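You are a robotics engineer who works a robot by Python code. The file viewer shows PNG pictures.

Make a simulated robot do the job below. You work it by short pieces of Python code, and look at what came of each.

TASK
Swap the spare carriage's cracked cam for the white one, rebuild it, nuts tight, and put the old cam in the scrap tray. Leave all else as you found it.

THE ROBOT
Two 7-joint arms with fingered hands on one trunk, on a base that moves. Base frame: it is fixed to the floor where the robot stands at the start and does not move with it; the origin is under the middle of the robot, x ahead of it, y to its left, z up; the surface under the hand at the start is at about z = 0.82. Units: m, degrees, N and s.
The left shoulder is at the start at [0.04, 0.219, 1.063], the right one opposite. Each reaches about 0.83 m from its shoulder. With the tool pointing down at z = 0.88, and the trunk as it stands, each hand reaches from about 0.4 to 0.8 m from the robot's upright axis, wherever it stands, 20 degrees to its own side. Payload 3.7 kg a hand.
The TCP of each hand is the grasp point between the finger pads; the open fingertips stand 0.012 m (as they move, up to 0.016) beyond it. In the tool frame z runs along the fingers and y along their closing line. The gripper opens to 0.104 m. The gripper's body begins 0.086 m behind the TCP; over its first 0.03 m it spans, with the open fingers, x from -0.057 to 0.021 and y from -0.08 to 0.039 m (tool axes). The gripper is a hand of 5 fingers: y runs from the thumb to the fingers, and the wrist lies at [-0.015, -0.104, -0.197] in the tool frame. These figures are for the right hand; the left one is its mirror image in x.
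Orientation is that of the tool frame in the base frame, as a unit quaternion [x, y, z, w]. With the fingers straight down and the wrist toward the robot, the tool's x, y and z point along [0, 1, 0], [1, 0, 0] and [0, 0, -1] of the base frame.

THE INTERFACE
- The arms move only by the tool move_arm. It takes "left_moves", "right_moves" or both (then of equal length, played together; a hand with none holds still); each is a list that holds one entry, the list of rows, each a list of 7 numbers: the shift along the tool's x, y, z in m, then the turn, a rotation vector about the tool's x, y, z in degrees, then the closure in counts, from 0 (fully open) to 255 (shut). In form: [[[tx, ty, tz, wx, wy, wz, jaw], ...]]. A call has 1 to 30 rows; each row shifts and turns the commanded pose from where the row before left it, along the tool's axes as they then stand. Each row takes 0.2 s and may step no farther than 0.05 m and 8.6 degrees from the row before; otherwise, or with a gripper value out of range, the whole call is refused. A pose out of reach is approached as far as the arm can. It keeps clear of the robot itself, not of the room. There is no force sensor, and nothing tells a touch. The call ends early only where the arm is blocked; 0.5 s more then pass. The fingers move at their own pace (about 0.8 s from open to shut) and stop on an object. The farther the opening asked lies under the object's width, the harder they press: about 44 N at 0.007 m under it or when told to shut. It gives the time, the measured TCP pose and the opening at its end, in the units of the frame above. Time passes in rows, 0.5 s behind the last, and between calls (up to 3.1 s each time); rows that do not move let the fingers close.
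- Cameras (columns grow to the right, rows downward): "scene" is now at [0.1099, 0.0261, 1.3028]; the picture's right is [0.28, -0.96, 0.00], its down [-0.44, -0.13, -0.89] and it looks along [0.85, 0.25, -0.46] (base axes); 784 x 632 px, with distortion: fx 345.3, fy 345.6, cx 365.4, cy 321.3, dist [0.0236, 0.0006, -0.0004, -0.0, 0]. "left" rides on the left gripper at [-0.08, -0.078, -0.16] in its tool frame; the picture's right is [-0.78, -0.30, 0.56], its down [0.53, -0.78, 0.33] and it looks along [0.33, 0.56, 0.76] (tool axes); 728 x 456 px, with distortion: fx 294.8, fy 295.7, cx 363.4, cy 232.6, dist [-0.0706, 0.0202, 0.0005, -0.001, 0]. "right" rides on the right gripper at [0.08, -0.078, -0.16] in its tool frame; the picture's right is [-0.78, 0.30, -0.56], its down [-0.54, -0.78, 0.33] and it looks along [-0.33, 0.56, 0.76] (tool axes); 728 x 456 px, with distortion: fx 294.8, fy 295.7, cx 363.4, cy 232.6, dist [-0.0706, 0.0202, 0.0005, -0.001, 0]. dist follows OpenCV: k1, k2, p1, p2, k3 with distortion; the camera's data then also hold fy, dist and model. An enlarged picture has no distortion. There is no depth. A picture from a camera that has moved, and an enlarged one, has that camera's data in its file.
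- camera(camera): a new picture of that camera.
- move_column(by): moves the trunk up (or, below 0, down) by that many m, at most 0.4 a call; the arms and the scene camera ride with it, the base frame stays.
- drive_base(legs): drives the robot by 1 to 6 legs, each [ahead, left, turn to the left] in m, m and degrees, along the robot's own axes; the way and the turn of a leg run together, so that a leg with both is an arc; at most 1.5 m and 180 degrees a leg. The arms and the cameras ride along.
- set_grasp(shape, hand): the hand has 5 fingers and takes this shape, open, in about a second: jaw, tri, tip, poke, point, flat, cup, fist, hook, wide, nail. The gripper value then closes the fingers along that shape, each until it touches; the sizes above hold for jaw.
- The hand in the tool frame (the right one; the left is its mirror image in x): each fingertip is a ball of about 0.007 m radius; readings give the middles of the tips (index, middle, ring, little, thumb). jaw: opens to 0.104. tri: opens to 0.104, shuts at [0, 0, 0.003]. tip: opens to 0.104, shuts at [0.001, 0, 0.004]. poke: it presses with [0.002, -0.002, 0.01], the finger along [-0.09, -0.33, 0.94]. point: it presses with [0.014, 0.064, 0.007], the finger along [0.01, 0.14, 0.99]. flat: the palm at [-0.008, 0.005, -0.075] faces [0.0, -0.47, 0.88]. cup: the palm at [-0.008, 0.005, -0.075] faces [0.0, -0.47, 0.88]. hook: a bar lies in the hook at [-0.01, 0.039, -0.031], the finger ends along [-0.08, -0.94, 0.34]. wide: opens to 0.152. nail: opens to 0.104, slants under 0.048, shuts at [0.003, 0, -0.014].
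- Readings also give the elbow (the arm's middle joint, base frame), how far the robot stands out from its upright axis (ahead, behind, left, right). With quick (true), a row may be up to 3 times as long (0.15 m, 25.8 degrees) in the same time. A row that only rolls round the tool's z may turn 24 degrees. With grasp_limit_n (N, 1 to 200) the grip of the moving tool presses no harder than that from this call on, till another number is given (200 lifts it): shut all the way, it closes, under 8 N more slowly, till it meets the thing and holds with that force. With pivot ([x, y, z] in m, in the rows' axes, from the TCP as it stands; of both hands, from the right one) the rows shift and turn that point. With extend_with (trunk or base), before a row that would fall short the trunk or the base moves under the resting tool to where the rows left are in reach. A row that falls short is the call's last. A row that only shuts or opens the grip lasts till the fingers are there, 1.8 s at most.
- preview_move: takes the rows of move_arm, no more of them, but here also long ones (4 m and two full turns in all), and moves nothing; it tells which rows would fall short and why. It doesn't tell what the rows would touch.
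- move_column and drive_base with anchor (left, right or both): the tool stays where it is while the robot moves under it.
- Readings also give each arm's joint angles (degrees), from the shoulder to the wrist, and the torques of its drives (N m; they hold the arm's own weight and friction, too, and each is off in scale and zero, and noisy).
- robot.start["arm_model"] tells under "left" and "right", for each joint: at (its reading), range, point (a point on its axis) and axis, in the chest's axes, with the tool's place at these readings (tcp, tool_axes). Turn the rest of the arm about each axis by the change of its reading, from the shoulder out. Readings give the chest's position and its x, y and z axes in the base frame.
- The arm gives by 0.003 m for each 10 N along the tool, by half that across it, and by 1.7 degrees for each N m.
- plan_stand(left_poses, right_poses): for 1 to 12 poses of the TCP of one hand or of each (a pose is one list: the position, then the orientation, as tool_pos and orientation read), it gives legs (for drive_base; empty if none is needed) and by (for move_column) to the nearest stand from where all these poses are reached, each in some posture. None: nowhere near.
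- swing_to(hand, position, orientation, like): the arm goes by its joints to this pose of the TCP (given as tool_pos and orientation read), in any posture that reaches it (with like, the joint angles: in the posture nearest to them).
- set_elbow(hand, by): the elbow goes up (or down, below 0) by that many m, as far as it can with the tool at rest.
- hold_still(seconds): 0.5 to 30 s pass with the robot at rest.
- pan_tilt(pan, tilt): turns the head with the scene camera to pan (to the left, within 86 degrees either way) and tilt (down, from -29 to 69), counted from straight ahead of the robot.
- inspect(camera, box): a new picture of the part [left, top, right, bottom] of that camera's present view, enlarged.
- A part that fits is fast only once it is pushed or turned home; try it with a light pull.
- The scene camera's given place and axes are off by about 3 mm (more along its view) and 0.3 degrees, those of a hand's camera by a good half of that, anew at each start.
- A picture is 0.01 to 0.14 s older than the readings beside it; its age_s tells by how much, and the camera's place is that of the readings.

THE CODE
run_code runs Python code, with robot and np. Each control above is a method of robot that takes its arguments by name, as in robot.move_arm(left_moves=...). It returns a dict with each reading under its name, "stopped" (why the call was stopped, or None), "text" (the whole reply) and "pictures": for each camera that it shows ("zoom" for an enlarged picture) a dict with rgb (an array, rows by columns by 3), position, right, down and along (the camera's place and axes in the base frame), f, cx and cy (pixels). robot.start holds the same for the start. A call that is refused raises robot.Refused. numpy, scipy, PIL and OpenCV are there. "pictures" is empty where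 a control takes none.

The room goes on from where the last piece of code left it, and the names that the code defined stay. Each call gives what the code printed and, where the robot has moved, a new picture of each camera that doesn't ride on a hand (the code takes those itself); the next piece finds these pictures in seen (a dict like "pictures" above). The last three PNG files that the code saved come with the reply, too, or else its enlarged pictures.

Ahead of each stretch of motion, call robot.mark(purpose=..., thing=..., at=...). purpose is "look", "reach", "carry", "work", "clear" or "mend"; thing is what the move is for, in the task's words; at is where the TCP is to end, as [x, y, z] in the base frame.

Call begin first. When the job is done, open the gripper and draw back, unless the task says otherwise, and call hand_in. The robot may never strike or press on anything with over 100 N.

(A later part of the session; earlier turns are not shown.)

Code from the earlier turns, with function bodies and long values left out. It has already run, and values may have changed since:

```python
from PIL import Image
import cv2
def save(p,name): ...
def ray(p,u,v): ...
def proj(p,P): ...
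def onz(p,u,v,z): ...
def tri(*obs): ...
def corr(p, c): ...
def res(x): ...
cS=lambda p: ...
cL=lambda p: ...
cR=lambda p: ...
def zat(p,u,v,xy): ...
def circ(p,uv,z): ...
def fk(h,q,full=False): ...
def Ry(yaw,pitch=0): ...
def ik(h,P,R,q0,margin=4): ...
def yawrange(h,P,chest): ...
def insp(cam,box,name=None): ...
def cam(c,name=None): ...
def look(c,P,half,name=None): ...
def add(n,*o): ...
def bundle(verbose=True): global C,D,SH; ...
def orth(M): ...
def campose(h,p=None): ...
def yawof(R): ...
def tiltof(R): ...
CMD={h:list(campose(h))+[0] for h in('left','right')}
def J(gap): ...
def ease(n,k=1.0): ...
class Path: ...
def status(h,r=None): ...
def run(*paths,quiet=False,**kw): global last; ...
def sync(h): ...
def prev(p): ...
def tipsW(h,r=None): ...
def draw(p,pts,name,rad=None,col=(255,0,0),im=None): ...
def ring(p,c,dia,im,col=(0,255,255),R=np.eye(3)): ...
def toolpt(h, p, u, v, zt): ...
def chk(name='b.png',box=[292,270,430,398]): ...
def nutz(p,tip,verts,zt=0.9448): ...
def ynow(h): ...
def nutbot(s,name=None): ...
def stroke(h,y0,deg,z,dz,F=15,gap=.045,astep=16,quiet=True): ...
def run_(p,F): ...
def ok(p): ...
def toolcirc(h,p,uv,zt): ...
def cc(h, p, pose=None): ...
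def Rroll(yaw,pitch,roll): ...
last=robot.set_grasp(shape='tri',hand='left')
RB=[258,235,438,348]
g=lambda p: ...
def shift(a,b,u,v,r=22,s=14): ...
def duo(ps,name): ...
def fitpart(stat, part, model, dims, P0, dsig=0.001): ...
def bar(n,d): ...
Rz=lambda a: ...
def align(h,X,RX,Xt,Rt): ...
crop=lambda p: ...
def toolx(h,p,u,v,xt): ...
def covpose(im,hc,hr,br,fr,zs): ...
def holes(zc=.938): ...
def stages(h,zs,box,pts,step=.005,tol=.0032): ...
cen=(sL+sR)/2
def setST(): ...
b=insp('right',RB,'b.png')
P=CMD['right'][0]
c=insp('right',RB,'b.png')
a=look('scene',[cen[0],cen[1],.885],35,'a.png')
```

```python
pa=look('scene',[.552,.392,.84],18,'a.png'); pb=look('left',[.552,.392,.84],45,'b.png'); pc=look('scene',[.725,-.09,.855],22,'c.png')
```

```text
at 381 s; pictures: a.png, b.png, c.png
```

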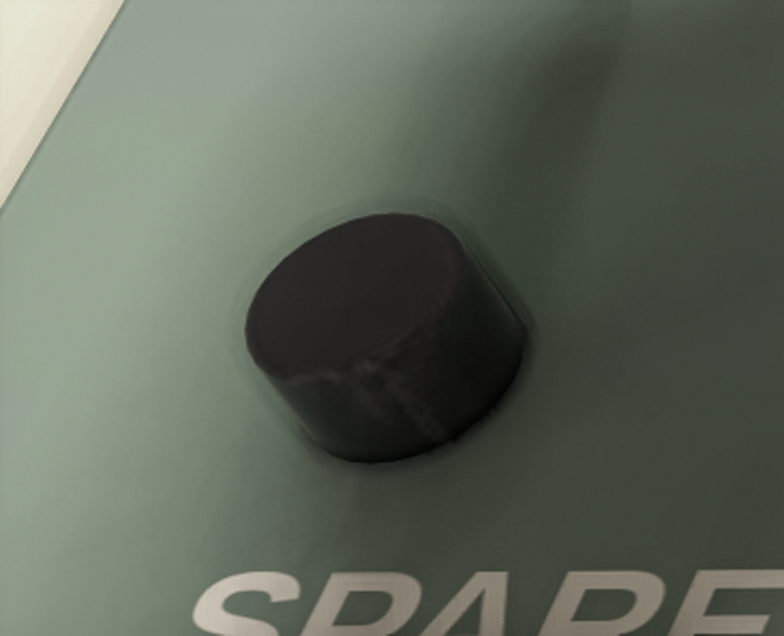

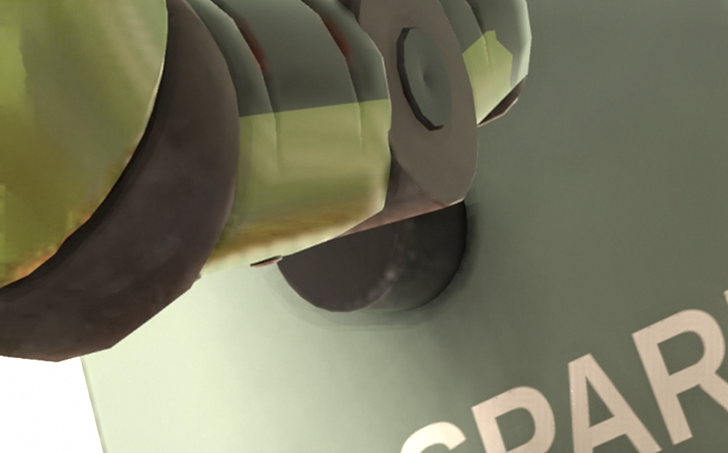

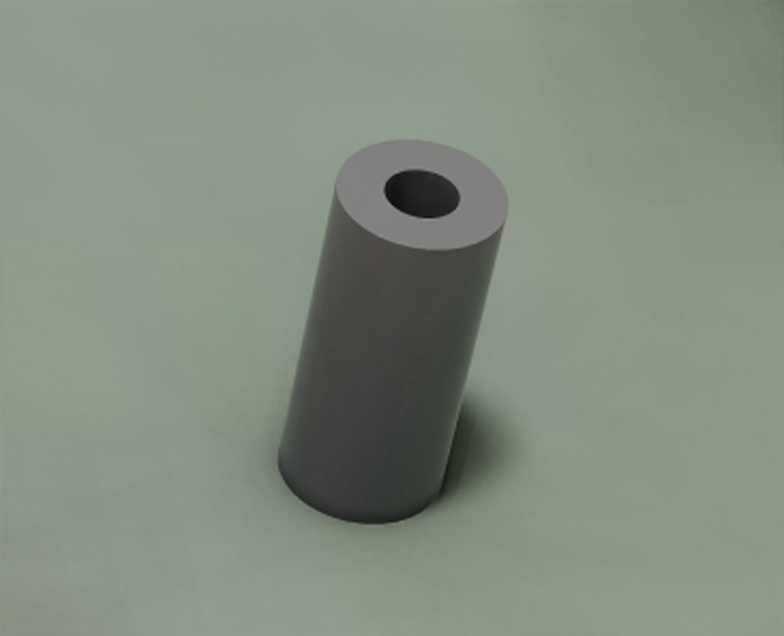

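```python
capc,dc=circ(cS(pa),[(246,328),(262,283),(320,232),(392,213),(440,220),(463,255),(440,310),(360,362),(290,378),(256,360)],.8448); print('cap',capc,dc)
spRc,ds=circ(cS(pc),[(335,185),(360,150),(408,139),(470,155),(508,203),(490,236),(437,250),(370,233)],.8758); print('spR',spRc,ds)
print(circ(cS(pc),[(279,462),(300,500),(372,523),(420,513)],.8298))
robot.mark(purpose='clear',thing='dial',at=[0.62,-0.19,0.97])
P=CMD['right'][0]
pr=Path('right').grip(J(.066)).line([P[0],P[1],.93],step=.025,k=.3).arc([.62,-.19,.97],Ry(15),j=J(.045),up0=.085,up1=.02)
pl=Path('left').wait(3).arc([capc[0]-.001,capc[1],.872],Ry(0),j=J(.045),up1=.03,step=.015)
print([np.round(p[0],3) for p in pr.p])
ok(pr); ok(pl)
run(pr,pl,grasp_limit_n=15)
LB=[290,235,470,348]
a=insp('left',LB,'a.png'); b=look('scene',[cen[0],cen[1],.885],35,'b.png')
```

```text
cap [0.5519 0.3916] 0.01922619345523183
spR [ 0.7221 -0.0907] 0.01997863480394718
(array([ 0.7239, -0.0914]), np.float64(0.019755044294431874))
[array([0.665, 0.074, 0.883]), array([0.665, 0.074, 0.883]), array([0.665, 0.074, 0.897]), array([0.665, 0.074, 0.915]), array([0.665, 0.074, 0.93 ]), array([0.664, 0.068, 0.95 ]), array([0.661, 0.049, 0.967]), array([0.656, 0.021, 0.979]), array([ 0.65 , -0.012,  0.986]), array([ 0.644, -0.047,  0.989]), array([ 0.638, -0.083,  0.989]), array([ 0.632, -0.117,  0.988]), array([ 0.627, -0.147,  0.984]), array([ 0.623, -0.173,  0.979]), array([ 0.62, -0.19,  0.97])]
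["left joints allow a turn about the tool's z of: [210.0, -120.0]", "right joints allow a turn about the tool's z of: [330.0, -10.0]"]
right t 385.2 pos [ 0.6202 -0.1909  0.9713] yaw 14.6 err mm [ 0.2 -0.9  1.3] deg [ 0.19 -0.27 -0.38] read-cam [ 0.6 -0.2 -0.9] gap 0.0441
   tips [[8.7, 29.0, 4.2], [-8.9, 28.9, 3.3], [-1.1, -29.9, 2.4]] q [120.0, 66.3, -105.9, 114.2, -95.4, 64.6, -143.8] tq [7.81, -2.23, 9.7, -0.38, -0.49, -0.51, 0.03] elbow [0.3065, -0.4324, 1.1319]
left t 385.2 pos [0.549  0.3923 0.873 ] yaw 0.0 err mm [-1.9  0.7  1. ] deg [0.08 0.06 0.04] read-cam [ 1.8 -0.3  0.6] gap 0.0443
   tips [[-8.8, 29.0, 3.7], [8.2, 28.5, 3.6], [-0.4, -30.0, 2.7]] q [117.9, 85.0, -117.7, 131.3, 63.1, -64.0, 52.9] tq [8.02, -5.35, 4.91, -0.84, -0.5, 0.44, -0.04] elbow [0.2285, 0.6034, 1.0794]
at 385 s; pictures: scene, a.png, b.png
```

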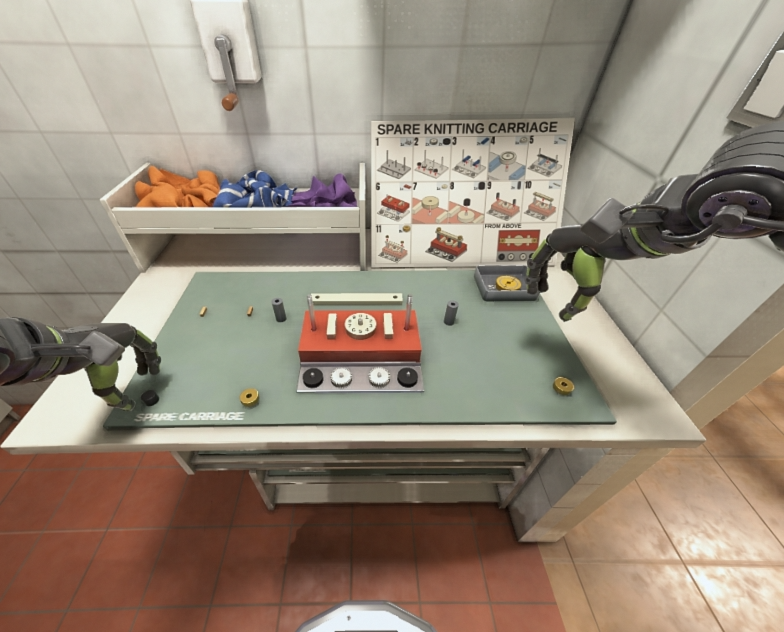

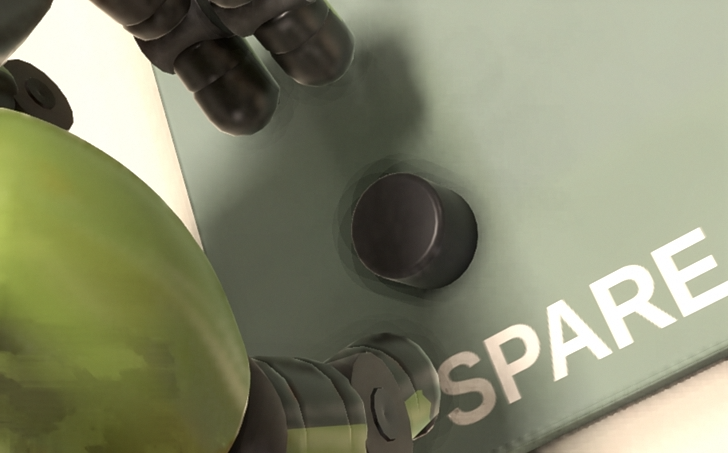

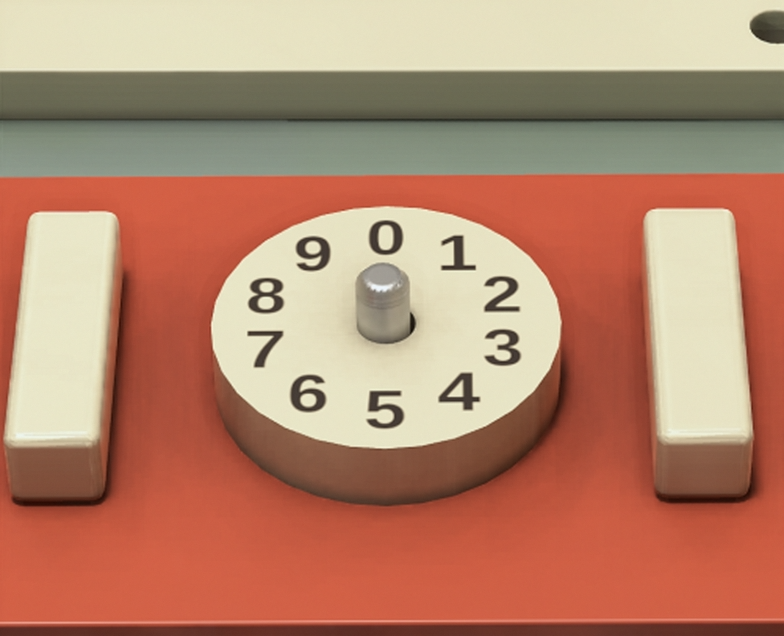

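```python
uv=[(352,230),(362,195),(398,172),(425,181),(440,215),(428,255),(395,280),(366,268)]
zt=CMD['left'][0][2]+.0007-.8448
print(toolcirc('left',a,uv,zt))
print(circ(cc('left',a),uv,.8448), CMD['left'][0])
q=cS(b); print(zat(q,382,275,cen[:2]), onz(q,382,275,.8935), cen)
s1=insp('scene',[370,175,575,268],'a.png'); s2=look('right',[.93,-.1,.93],150,'b.png')
```

```text
(array([0.64, 2.92]), np.float64(19.32))
(array([0.5535, 0.3919]), np.float64(0.019250733492781846)) [0.5509 0.3916 0.872 ]
[0.6642 0.0758 0.8934] [0.6642 0.0758 0.8935] [0.6643 0.0758 0.9445]
at 385 s; pictures: a.png, b.png
```

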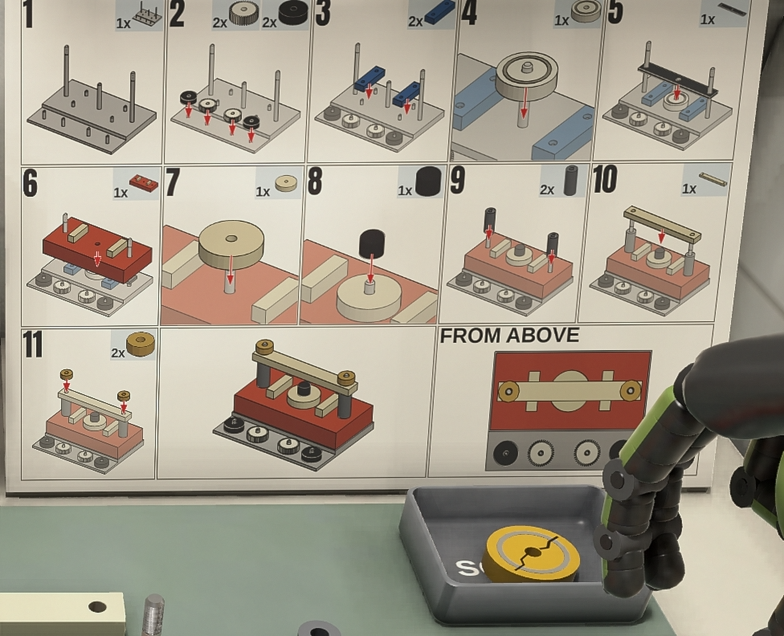

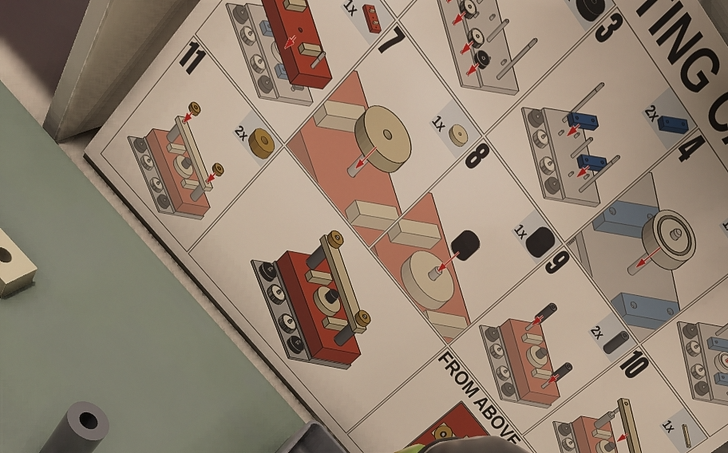

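```python
P=CMD['left'][0]+[.0032,.0005,0]; P[2]=.8432
robot.mark(purpose='reach',thing='black cap',at=[float(x) for x in P])
run(Path('left').line(P,j=J(.036),step=.012).grip(255).wait(2),grasp_limit_n=20)
a=insp('left',LB,'a.png'); b=look('scene',[.552,.392,.845],25,'b.png')
```

```text
["left joints allow a turn about the tool's z of: [210.0, -120.0]"]
left t 388.1 pos [0.5535 0.3915 0.8432] yaw -0.0 err mm [-0.6 -0.6 -0. ] deg [ 0.09  0.04 -0.  ] read-cam [0.5 0.7 0.6] gap 0.01
   tips [[-9.1, 10.9, 3.8], [8.9, 12.7, 3.7], [0.8, -13.9, 3.1]] q [113.4, 84.0, -119.7, 130.4, 57.5, -59.7, 55.9] tq [8.03, -4.66, 5.01, -0.54, -0.48, 0.45, -0.06] elbow [0.2331, 0.6049, 1.0743]
at 388 s; pictures: scene, a.png, b.png
```

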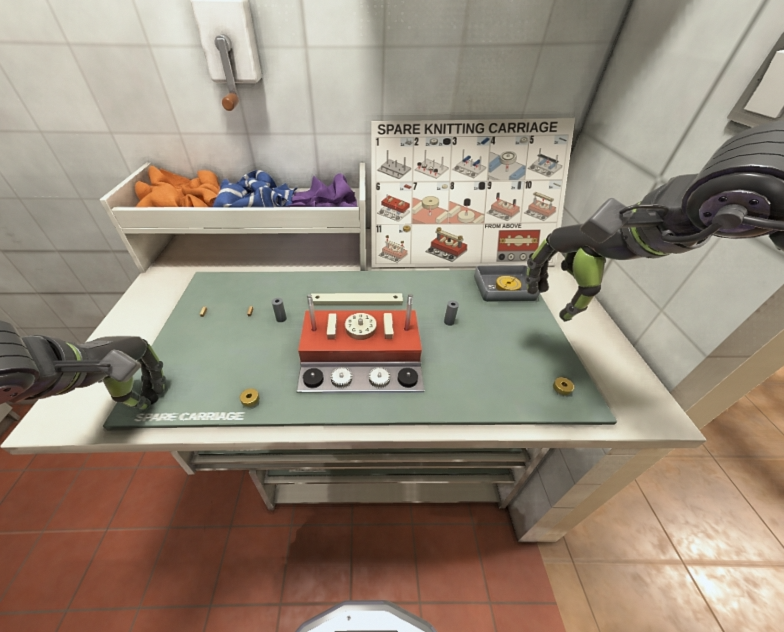

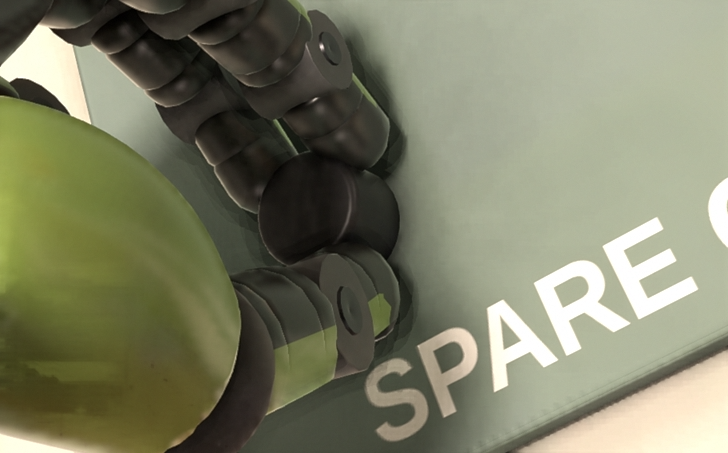

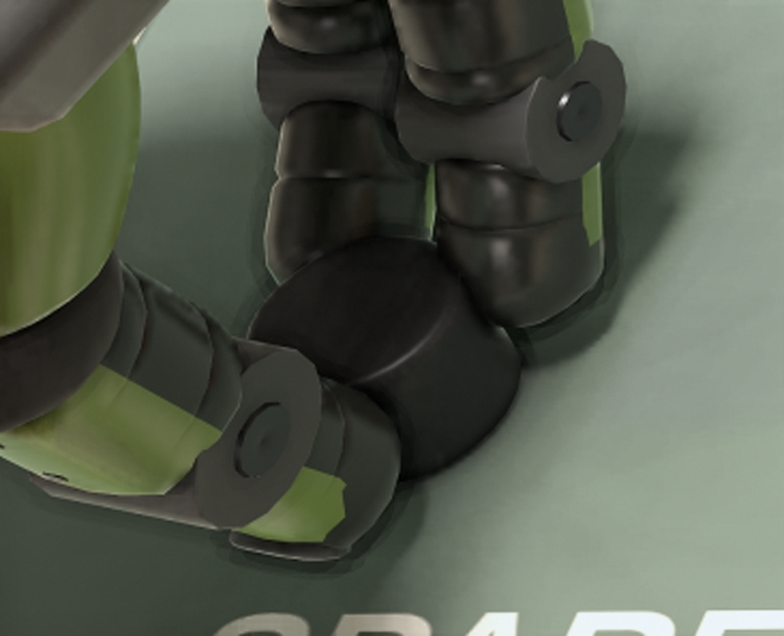

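```python
cap_ref=a
T=[cen[0]+.001,cen[1],.914]
robot.mark(purpose='carry',thing='black cap',at=[float(x) for x in T])
p=Path('left').arc([T[0],T[1],.94],Ry(0),up0=.13,up1=.09).line(T,step=.014,k=.5)
print([np.round(q[0],3) for q in p.p]); ok(p)
run(p,grasp_limit_n=20)
a=insp('left',LB,'a.png'); b=look('scene',[cen[0],cen[1],.90],22,'b.png'); c=look('right',[cen[0],cen[1],.90],45,'c.png')
```

```text
[array([0.554, 0.392, 0.843]), array([0.555, 0.389, 0.865]), array([0.559, 0.379, 0.888]), array([0.565, 0.36 , 0.911]), array([0.574, 0.334, 0.932]), array([0.585, 0.303, 0.949]), array([0.597, 0.269, 0.964]), array([0.61 , 0.234, 0.974]), array([0.622, 0.198, 0.981]), array([0.635, 0.163, 0.984]), array([0.646, 0.131, 0.982]), array([0.656, 0.103, 0.975]), array([0.663, 0.082, 0.96 ]), array([0.665, 0.076, 0.94 ]), array([0.665, 0.076, 0.932]), array([0.665, 0.076, 0.922]), array([0.665, 0.076, 0.914])]
["left joints allow a turn about the tool's z of: [150.0, -110.0]"]
left t 392.3 pos [0.6646 0.0754 0.9121] yaw 0.1 err mm [-0.6 -0.4 -1.9] deg [0.11 0.07 0.11] read-cam [0.6 1.4 1.7] gap 0.0083
   tips [[-8.5, 11.0, 5.4], [8.9, 12.7, 3.7], [-0.1, -14.8, 3.1]] q [113.3, 17.0, -109.7, 98.7, 72.3, -69.4, 87.3] tq [16.53, 0.92, 4.94, -2.74, -0.65, 0.09, -0.09] elbow [0.4706, 0.3657, 1.1786]
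at 392 s; pictures: scene, a.png, b.png, c.png
```

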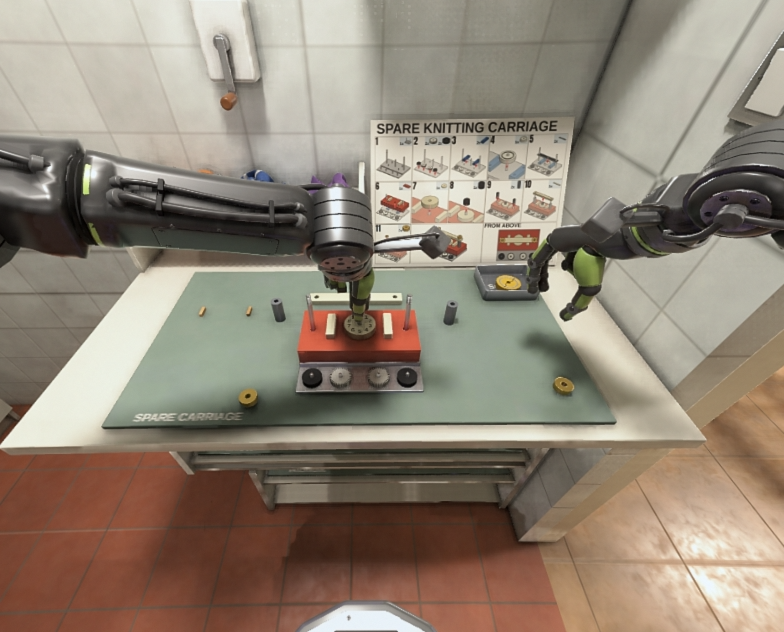

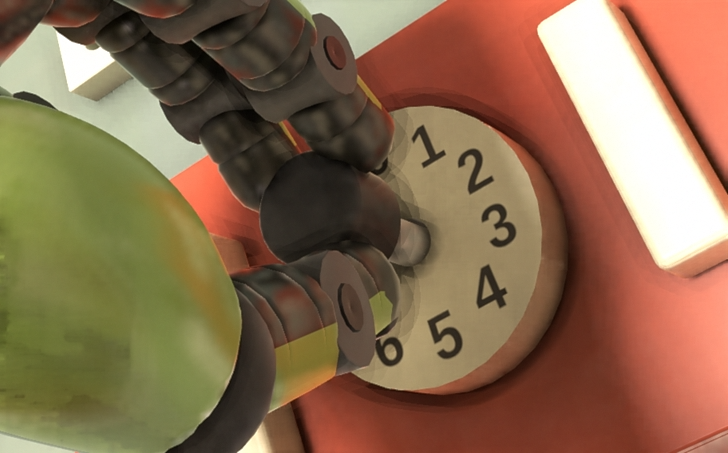

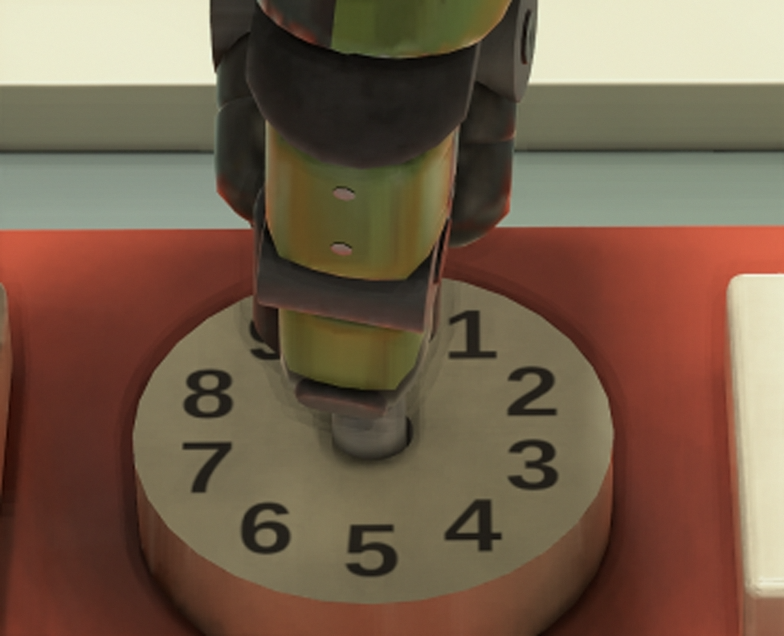

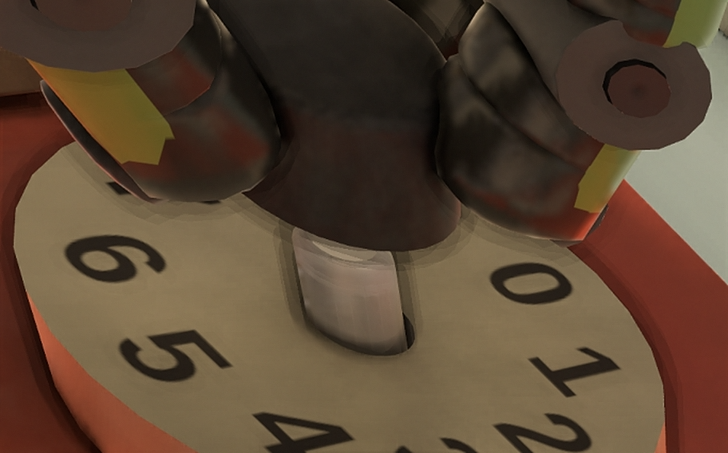

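```python
def gam(p,name,gm=.5):
    Image.fromarray((255*(p['rgb']/255.)**gm).astype(np.uint8)).save(name)
a=insp('left',[335,258,420,311]); gam(a,'a.png'); gam(c,'c.png',.55); gam(b,'b.png',.55)
```

```text
at 392 s; pictures: a.png, c.png, b.png
```

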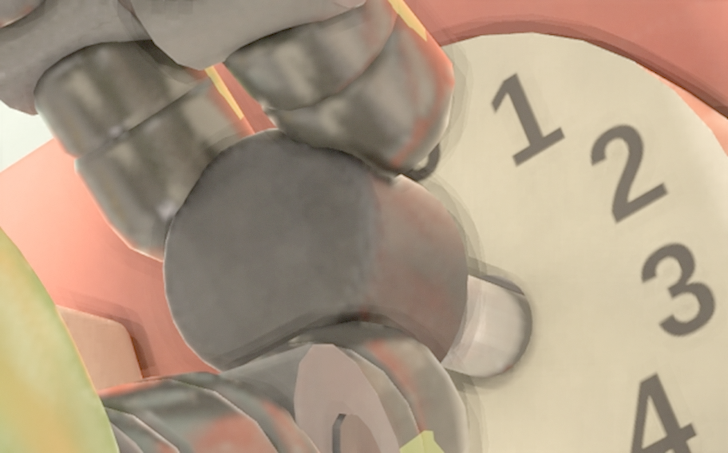

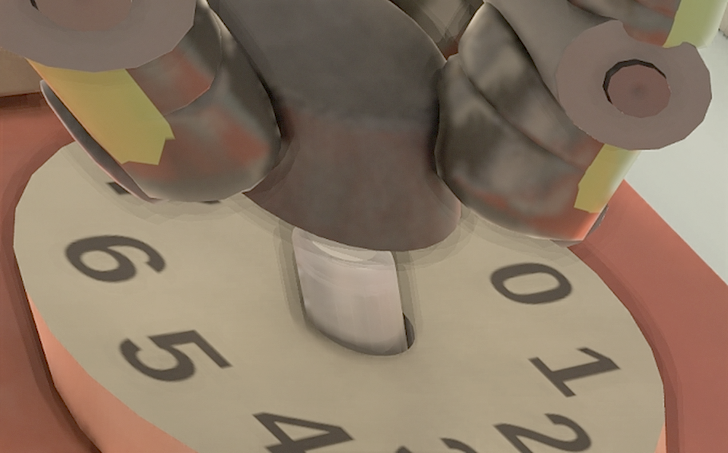

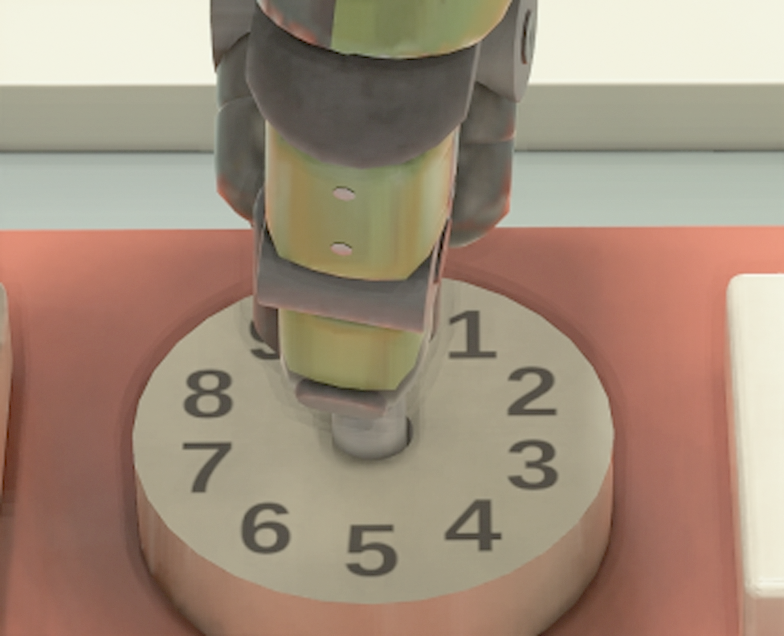

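```python
from scipy.optimize import least_squares
def ring(Cc,ax,r,n=240):
    ax=ax/np.linalg.norm(ax); e1=np.cross(ax,[0,1,0]); e1/=np.linalg.norm(e1); e2=np.cross(ax,e1); t=np.linspace(0,2*np.pi,n+1)[:,None]
    return Cc+r*(np.cos(t)*e1+np.sin(t)*e2)
def dpoly(Q,uv):
    uv=np.array(uv,float); A=Q[:-1]; B=Q[1:]; d=B-A; out=[]; cm=Q[:-1].mean(0)
    for p in uv:
        t=np.clip(((p-A)*d).sum(1)/(d*d).sum(1),0,1); N=A+d*t[:,None]; k=np.argmin(((N-p)**2).sum(1)); n=np.array([d[k,1],-d[k,0]]); n/=np.linalg.norm(n)
        if n@(N[k]-cm)<0: n=-n
        out.append(n@(p-N[k]))
    return np.array(out)
def dsil(q,Cc,ax,r,uv):
    out=[]
    for u,v in uv:
        o,d=ray(q,u,v); n=np.cross(d,ax); n/=np.linalg.norm(n); dist=abs((Cc-o)@n); out.append((dist-r)/np.linalg.norm(Cc-o)*q['f'])
    return np.array(out)
Z=np.array([0,0,1.])
def fitcyl(pics,stat,part,X0,par,tsig=3.):
    # pics: key->corrected picture; stat: (key,kind,fn(par)->(centre,r),uv); part: (key,kind,fn(par)->(height,r),uv); par: name->(value,sigma)
    ks=list(pics); pn=list(par)
    def un(x):
        ax=np.array([x[3],x[4],1.]); ax/=np.linalg.norm(ax); pv=dict(zip(pn,x[5:5+len(pn)])); qs={}
        for i,k in enumerate(ks):
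            q=dict(pics[k]); q['position']=np.array(q['position'])+x[5+len(pn)+3*i:][:3]; qs[k]=q
        return x[:3],ax,pv,qs
    def res(x):
        X,ax,pv,qs=un(x); r=[]
        for k,kind,fn,uv in stat:
            Cc,rad=fn(pv); Cc=np.array(Cc); s=.8+qs[k]['f']/5000
            if kind=='pt': r+=list((proj(qs[k],Cc)-uv[0])/s)
            else: r+=list((dpoly(proj(qs[k],ring(Cc,Z,rad)),uv) if kind=='rim' else dsil(qs[k],Cc,Z,rad,uv))/s)
        for k,kind,fn,uv in part:
            hh,rad=fn(pv); s=.8+qs[k]['f']/5000
            if kind=='pt': r+=list((proj(qs[k],X+ax*hh)-uv[0])/s)
            else: r+=list((dpoly(proj(qs[k],ring(X+ax*hh,ax,rad)),uv) if kind=='rim' else dsil(qs[k],X+ax*hh,ax,rad,uv))/s)
        r+=[(pv[n]-par[n][0])/par[n][1] for n in pn]+list(x[5+len(pn):]/.0015)+list(x[3:5]/np.radians(tsig))
        return np.array(r)
    s=least_squares(res,np.r_[X0,0,0,[par[n][0] for n in pn],np.zeros(3*len(ks))],x_scale=1e-3,diff_step=None)
    X,ax,pv,qs=un(s.x); sd=np.sqrt(np.diag(np.linalg.inv(s.jac.T@s.jac)))
    print('chi2 %.1f dof %d max %.1f'%(2*s.cost,len(s.fun)-len(s.x),abs(s.fun).max()),'X',X,'+-',np.round(sd[:3]*1000,2),'lean deg',np.round(np.degrees(s.x[3:5]),2),'+-',np.round(np.degrees(sd[3:5]),2),{n:round(v*1000,2) for n,v in pv.items()},'cams',np.round(s.x[5+len(pn):]*1000,1))
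    return X,ax,pv,qs
pics={'L':cc('left',a),'R':cc('right',c),'S':cS(b)}
spb=lambda p:([cen[0],cen[1],p['zd']],p['rs']); dl=lambda p:([cen[0]+p['dx'],cen[1]+p['dy'],p['zd']],p['rd'])
stat=[('L','sil',spb,[(495,275),(485,376)]),('L','rim',dl,[(470,38),(527,32),(600,47),(660,77),(715,135)]),
('R','sil',spb,[(294,250),(301,305),(396,265),(404,325)]),('R','rim',dl,[(14,235),(30,175),(60,145),(30,295),(80,370),(160,440),(665,400),(655,330),(620,270)]),
('S','sil',spb,[(332,425),(406,420)]),('S','rim',dl,[(134,437),(160,365),(230,305),(175,530),(270,587),(372,603),(480,586),(570,532),(613,437),(585,360),(500,297)])]
top=lambda p:(p['h'],p['r']); bot=lambda p:(0,p['r'])
part=[('L','rim',top,[(165,262),(172,218),(200,175),(240,140),(180,330),(215,369)]),('L','rim',bot,[(467,255),(467,290),(455,340),(450,215)]),
('R','rim',bot,[(245,195),(290,224),(340,243),(390,251),(430,246),(455,230)]),('R','rim',top,[(385,0),(420,27),(443,58)]),('S','sil',bot,[(252,315)])]
X,ax,pv,qs=fitcyl(pics,stat,part,[cen[0],cen[1],.9],{'zd':(.883,.0002),'rs':(.0035,.0005),'dx':(0,.0005),'dy':(0,.0005),'rd':(.023,.002),'h':(.015,.0005),'r':(.0097,.0002)})
print((X-cen)*1000)
```

```text
chi2 322.9 dof 50 max 11.2 X [0.6659 0.0783 0.898 ] +- [0.24 0.21 0.42] lean deg [3.47 2.22] +- [1.2  1.31] {'zd': np.float64(883.02), 'rs': np.float64(4.13), 'dx': np.float64(0.43), 'dy': np.float64(-0.3), 'rd': np.float64(26.08), 'h': np.float64(14.77), 'r': np.float64(9.76)} cams [-1.  -0.9  0.6  5.7 -0.1 -2.7 -1.3  0.2  1.3]
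[  1.6765   2.4907 -46.5395]
at 392 s; pictures: none, as the robot has not moved
```

```python
def ovl(q,rings,name,gm=.6):
    im=(255*(q['rgb']/255.)**gm).astype(np.uint8).copy()
    for Cc,ax_,r in rings:
        cv2.polylines(im,[np.round(proj(q,ring(np.array(Cc),ax_,r))*16).astype(np.int32)],True,(0,0,255),1,cv2.LINE_AA,4)
    Image.fromarray(im).save(name)
rg=[(X,ax,pv['r']),(X+ax*pv['h'],ax,pv['r']),(spb(pv)[0],Z,pv['rs']),(dl(pv)[0],Z,pv['rd']),([cen[0],cen[1],.8935],Z,.002)]
for k,n in zip('LRS','abc'): ovl(qs[k],rg,n+'.png')
```

```text
at 392 s; pictures: a.png, b.png, c.png
```

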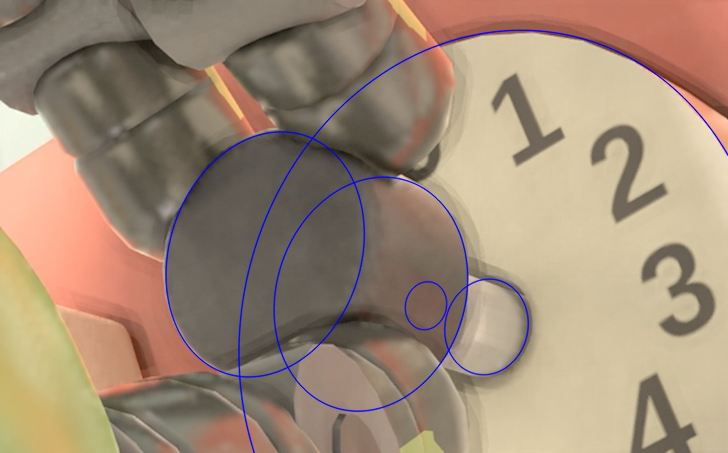

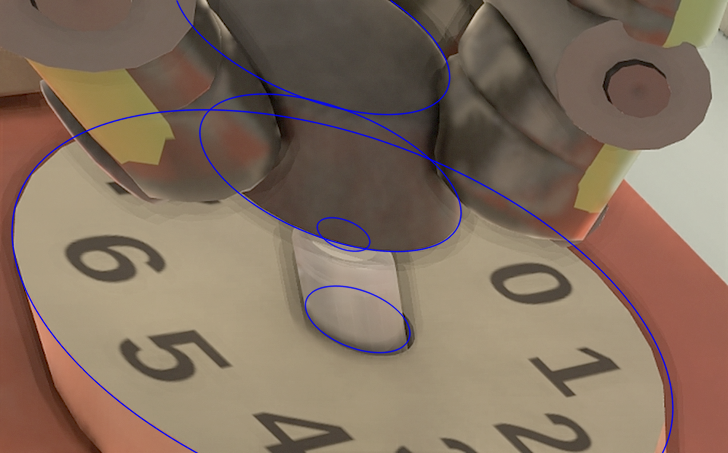

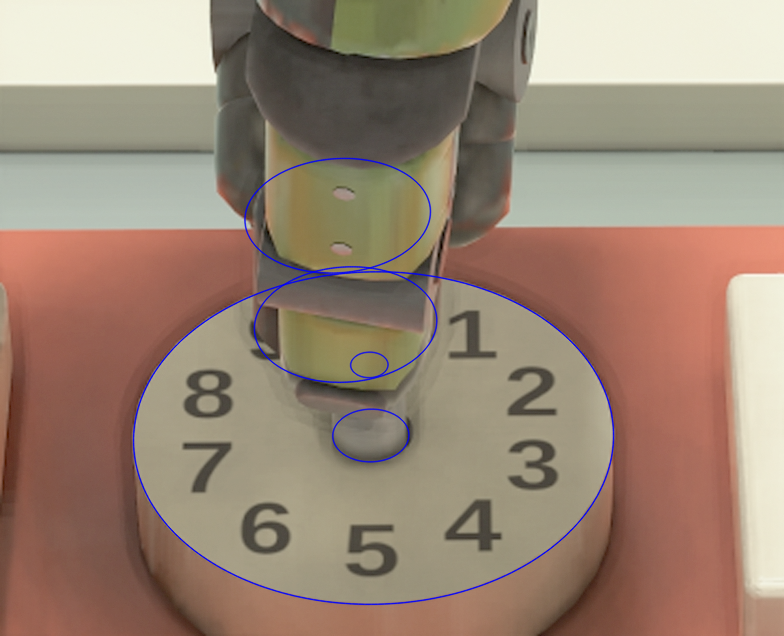

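```python
from scipy.ndimage import map_coordinates, gaussian_filter
def snap(p,uv,R=6):
    im=gaussian_filter(p['rgb'].astype(float)**.6,(1.2,1.2,0)); gy,gx=np.gradient(im,axis=(0,1)); out=[]
    for u,v in uv:
        u0,v0=int(u),int(v); sl=(slice(max(0,v0-R),v0+R+1),slice(max(0,u0-R),u0+R+1))
        M=np.array([[(gx[sl]**2).sum(),(gx[sl]*gy[sl]).sum()],[(gx[sl]*gy[sl]).sum(),(gy[sl]**2).sum()]]); n=np.linalg.eigh(M)[1][:,1]
        t=np.arange(-R,R+.01,.25); gg=sum((map_coordinates(gx[...,ch],[v+t*n[1],u+t*n[0]],order=1,mode='nearest')*n[0]+map_coordinates(gy[...,ch],[v+t*n[1],u+t*n[0]],order=1,mode='nearest')*n[1])**2 for ch in range(3))
        k=np.argmax(gg); out.append((round(u+t[k]*n[0],1),round(v+t[k]*n[1],1)))
    return out
stat=[('L','sil',spb,[(490,276),(480,376)]),('L','rim',dl,snap(a,[(470,38),(527,32),(600,47),(660,77),(715,135)])),
('R','sil',spb,snap(c,[(295,262),(301,305),(397,275),(402,305)],3)),('R','rim',dl,snap(c,[(14,235),(20,195),(35,168),(28,295),(65,355),(110,402),(170,446),(664,400),(660,360),(640,310),(605,265)],8)),
('S','sil',spb,[(332,425),(406,420)]),('S','rim',dl,snap(b,[(134,437),(160,365),(230,305),(175,530),(270,587),(372,603),(480,586),(570,532),(613,437),(585,360),(500,297)]))]
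part=[('L','rim',top,snap(a,[(165,275),(172,218),(200,175),(240,140),(180,330),(205,360)],4)),('L','rim',bot,snap(a,[(467,255),(467,290),(455,340),(450,215)],4)),
('R','rim',bot,snap(c,[(260,206),(290,224),(340,243),(390,251),(430,246),(455,230)],4)),('R','rim',top,snap(c,[(392,5),(420,27),(440,52)],4)),('S','sil',bot,[(252,315)])]
X,ax,pv,qs=fitcyl(pics,stat,part,[cen[0],cen[1],.9],{'zd':(.883,.0002),'rs':(.004,.0005),'dx':(0,.0005),'dy':(0,.0005),'rd':(.026,.002),'h':(.015,.0005),'r':(.0097,.0002)})
print((X-cen)*1000)
rg=[(X,ax,pv['r']),(X+ax*pv['h'],ax,pv['r']),(spb(pv)[0],Z,pv['rs']),(dl(pv)[0],Z,pv['rd']),([cen[0],cen[1],.8935],Z,.002)]
for k,n in zip('LRS','abc'): ovl(qs[k],rg,n+'.png')
```

```text
chi2 140.4 dof 52 max 7.9 X [0.666  0.0782 0.8983] +- [0.25 0.21 0.45] lean deg [ 2.57 -0.11] +- [1.4  1.34] {'zd': np.float64(883.01), 'rs': np.float64(4.08), 'dx': np.float64(0.33), 'dy': np.float64(-0.24), 'rd': np.float64(26.02), 'h': np.float64(14.91), 'r': np.float64(9.78)} cams [-0.4 -0.4 -0.4  4.4 -2.4 -0.3 -0.2  0.2  0.1]
[  1.7218   2.448  -46.1669]
at 392 s; pictures: a.png, b.png, c.png
```

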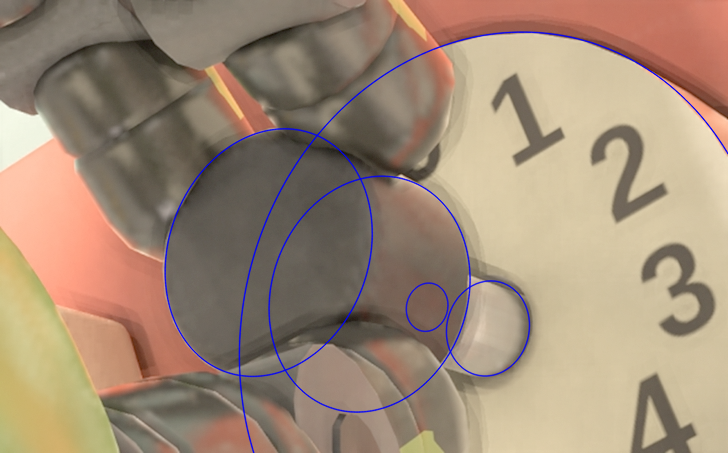

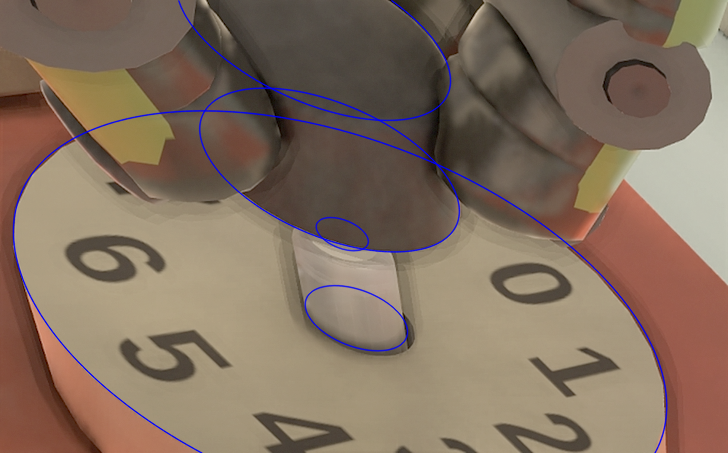

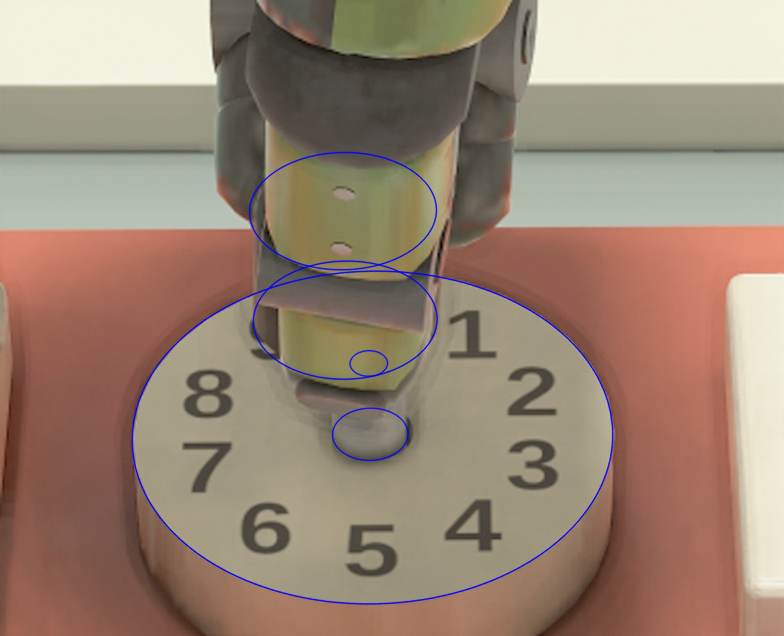

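```python
P=CMD['left'][0]+[-.0015,-.0022,0]; P[2]=.9095
run(Path('left').line(P,step=.003,k=0),grasp_limit_n=20)
a2=insp('left',[335,258,420,311]); b2=look('scene',[cen[0],cen[1],.90],22); c2=look('right',[cen[0],cen[1],.90],45)
gam(a2,'a.png',.6); gam(b2,'b.png',.6); gam(c2,'c.png',.6)
```

```text
["left joints allow a turn about the tool's z of: [150.0, -110.0]"]
left t 393.3 pos [0.663  0.0742 0.9083] yaw 0.1 err mm [-0.8  0.6 -1.2] deg [0.17 0.04 0.09] read-cam [1.2 1.1 0.5] gap 0.0083
   tips [[-8.5, 11.0, 5.4], [8.9, 12.7, 3.7], [-0.1, -14.8, 3.1]] q [113.7, 16.3, -110.8, 98.8, 72.4, -68.6, 88.2] tq [16.08, 0.12, 4.97, -3.29, -0.68, 0.1, -0.08] elbow [0.4678, 0.3609, 1.1805]
at 393 s; pictures: scene, a.png, b.png, c.png
```

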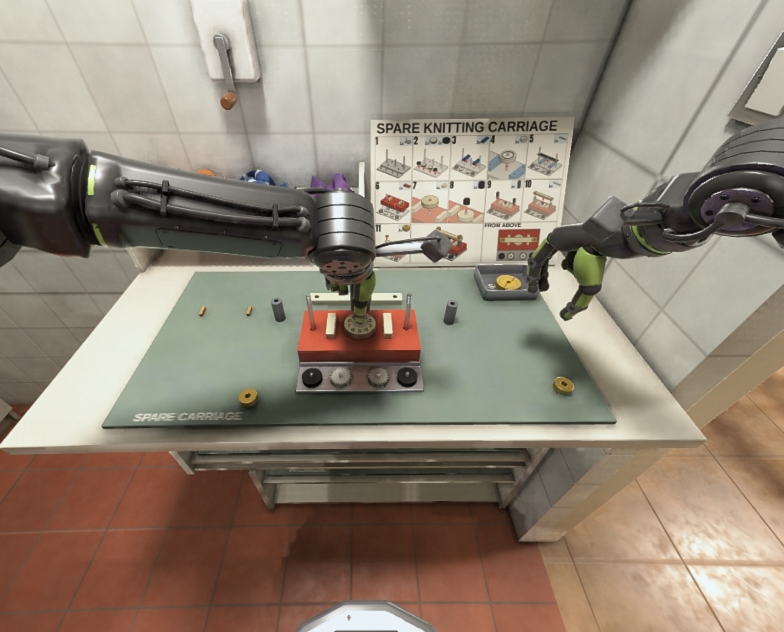

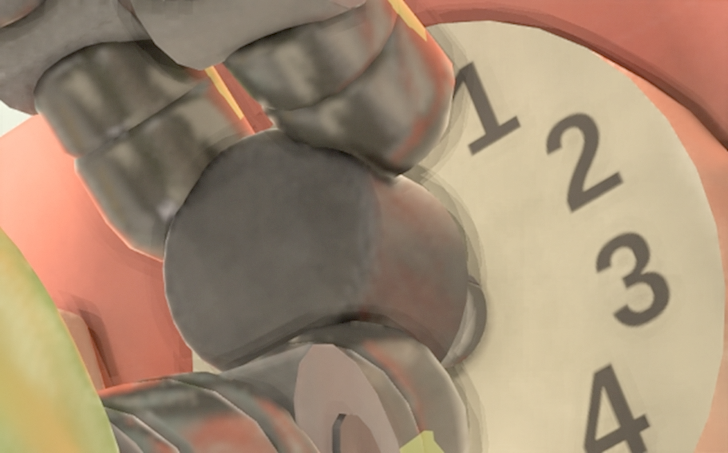

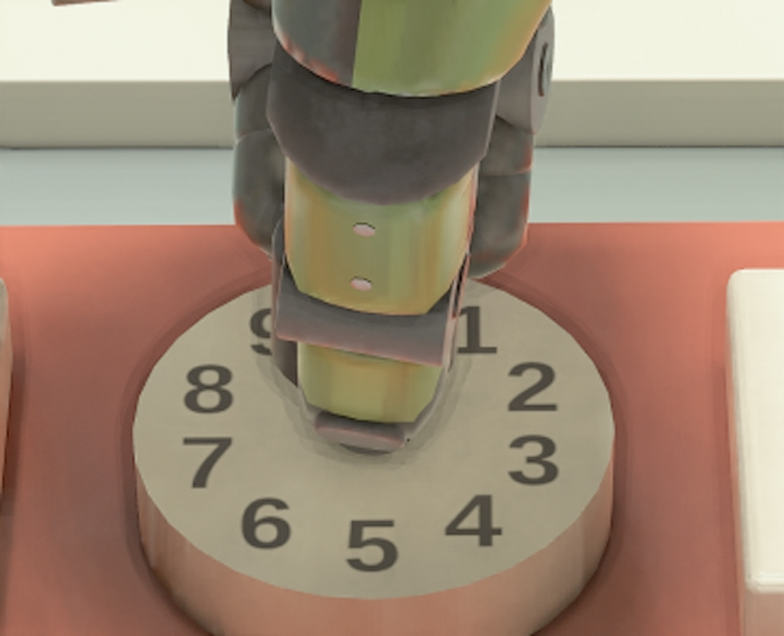

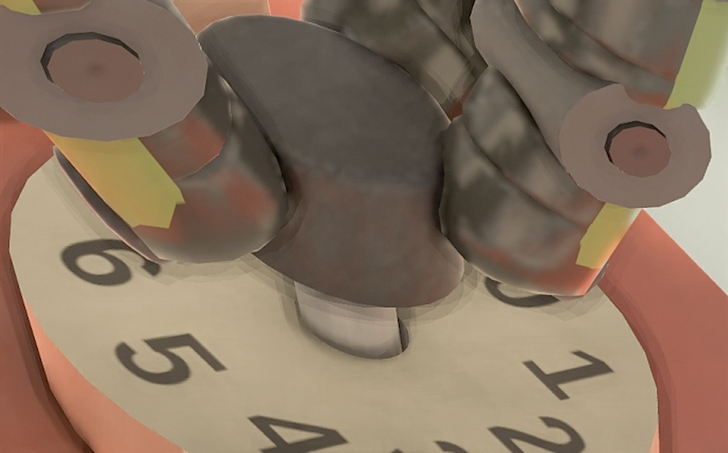

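```python
pics={'L':cc('left',a2),'R':cc('right',c2),'S':cS(b2)}
stat=[('L','rim',spb,[(484,310),(478,340)]),('L','rim',dl,snap(a2,[(450,22),(510,23),(570,40),(630,74),(680,135),(712,205),(724,280)],8)),
('R','sil',spb,snap(c2,[(297,300),(398,320)],3)),('R','rim',dl,snap(c2,[(10,240),(16,200),(32,172),(24,298),(61,358),(106,405),(160,446),(659,405),(655,365),(635,315)],8)),
('S','rim',dl,snap(b2,[(134,433),(160,361),(230,301),(175,526),(270,583),(372,599),(480,582),(570,528),(614,433),(586,356),(520,301)]))]
part=[('L','rim',top,snap(a2,[(165,275),(172,218),(200,175),(240,140),(180,330),(205,360)],4)),('L','rim',bot,snap(a2,[(467,255),(467,290),(455,340),(450,215)],4)),
('R','rim',bot,snap(c2,[(262,260),(295,281),(345,300),(392,307),(432,302),(458,285)],4)),('R','rim',top,snap(c2,[(201,38),(225,18),(270,15),(330,28),(390,58),(430,92)],4)),('S','sil',bot,[(272,352)])]
X,ax,pv,qs=fitcyl(pics,stat,part,[cen[0],cen[1],.895],{'zd':(.883,.0002),'rs':(.00408,.0001),'dx':(.00033,.0001),'dy':(-.00024,.0001),'rd':(.026,.0001),'h':(.015,.0005),'r':(.0097,.0002)})
print((X-cen)*1000)
rg=[(X,ax,pv['r']),(X+ax*pv['h'],ax,pv['r']),(spb(pv)[0],Z,pv['rs']),(dl(pv)[0],Z,pv['rd']),([cen[0],cen[1],.8935],Z,.002)]
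for k,n in zip('LR','ab'): ovl(qs[k],rg,n+'.png')
```

```text
chi2 84.5 dof 52 max 4.0 X [0.6656 0.0764 0.8941] +- [0.02 0.16 0.43] lean deg [-0.63 -0.72] +- [1.12 1.24] {'zd': np.float64(883.0), 'rs': np.float64(4.08), 'dx': np.float64(0.33), 'dy': np.float64(-0.2), 'rd': np.float64(26.0), 'h': np.float64(14.76), 'r': np.float64(9.68)} cams [ 0.6  0.4 -1.2  3.9 -3.   1.1  0.   0.3 -0.1]
[  1.3578   0.5614 -50.3914]
at 393 s; pictures: a.png, b.png
```

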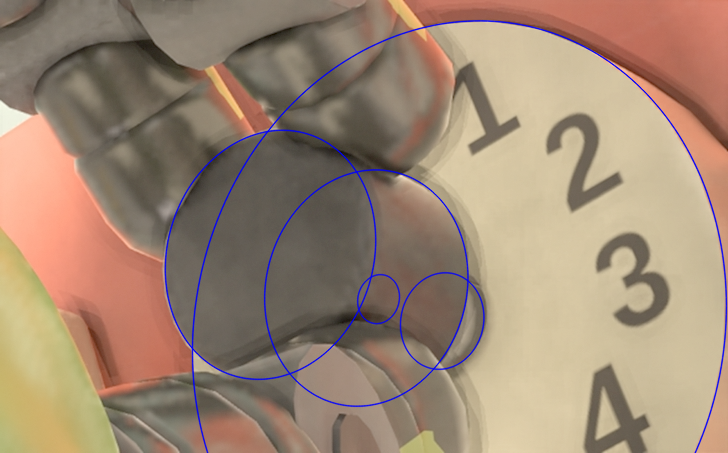

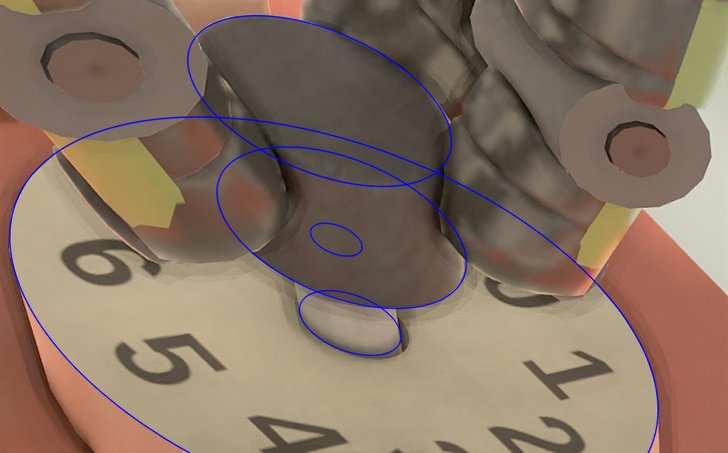

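```python
robot.mark(purpose='work',thing='black cap',at=[float(cen[0]),float(cen[1]),.896])
P=CMD['left'][0]+[-.0010,-.0005,0]
run(Path('left').line([P[0],P[1],.9085],n=1).line([P[0],P[1],.902],step=.003,k=0),grasp_limit_n=20)
a3=insp('left',[335,258,420,311]); c3=look('right',[cen[0],cen[1],.90],45)
gam(a3,'a.png',.6); gam(c3,'c.png',.6); print(shift(a2,a3,180,240),shift(a2,a3,450,240))
```

```text
["left joints allow a turn about the tool's z of: [150.0, -110.0]"]
left t 394.5 pos [0.6637 0.0738 0.9011] yaw 0.0 err mm [ 0.9  0.7 -0.9] deg [ 0.14 -0.    0.03] read-cam [-0.5  1.7  0.1] gap 0.0082
   tips [[-8.5, 11.0, 5.4], [8.9, 12.7, 3.7], [-0.1, -14.8, 3.1]] q [113.0, 16.3, -111.1, 99.2, 71.4, -68.3, 89.1] tq [16.0, 0.36, 4.74, -2.72, -0.68, 0.06, -0.03] elbow [0.4699, 0.3592, 1.1775]
(0.98, 1.76, 0.94) (13.1, -4.82, 0.86)
at 394 s; pictures: scene, a.png, c.png
```

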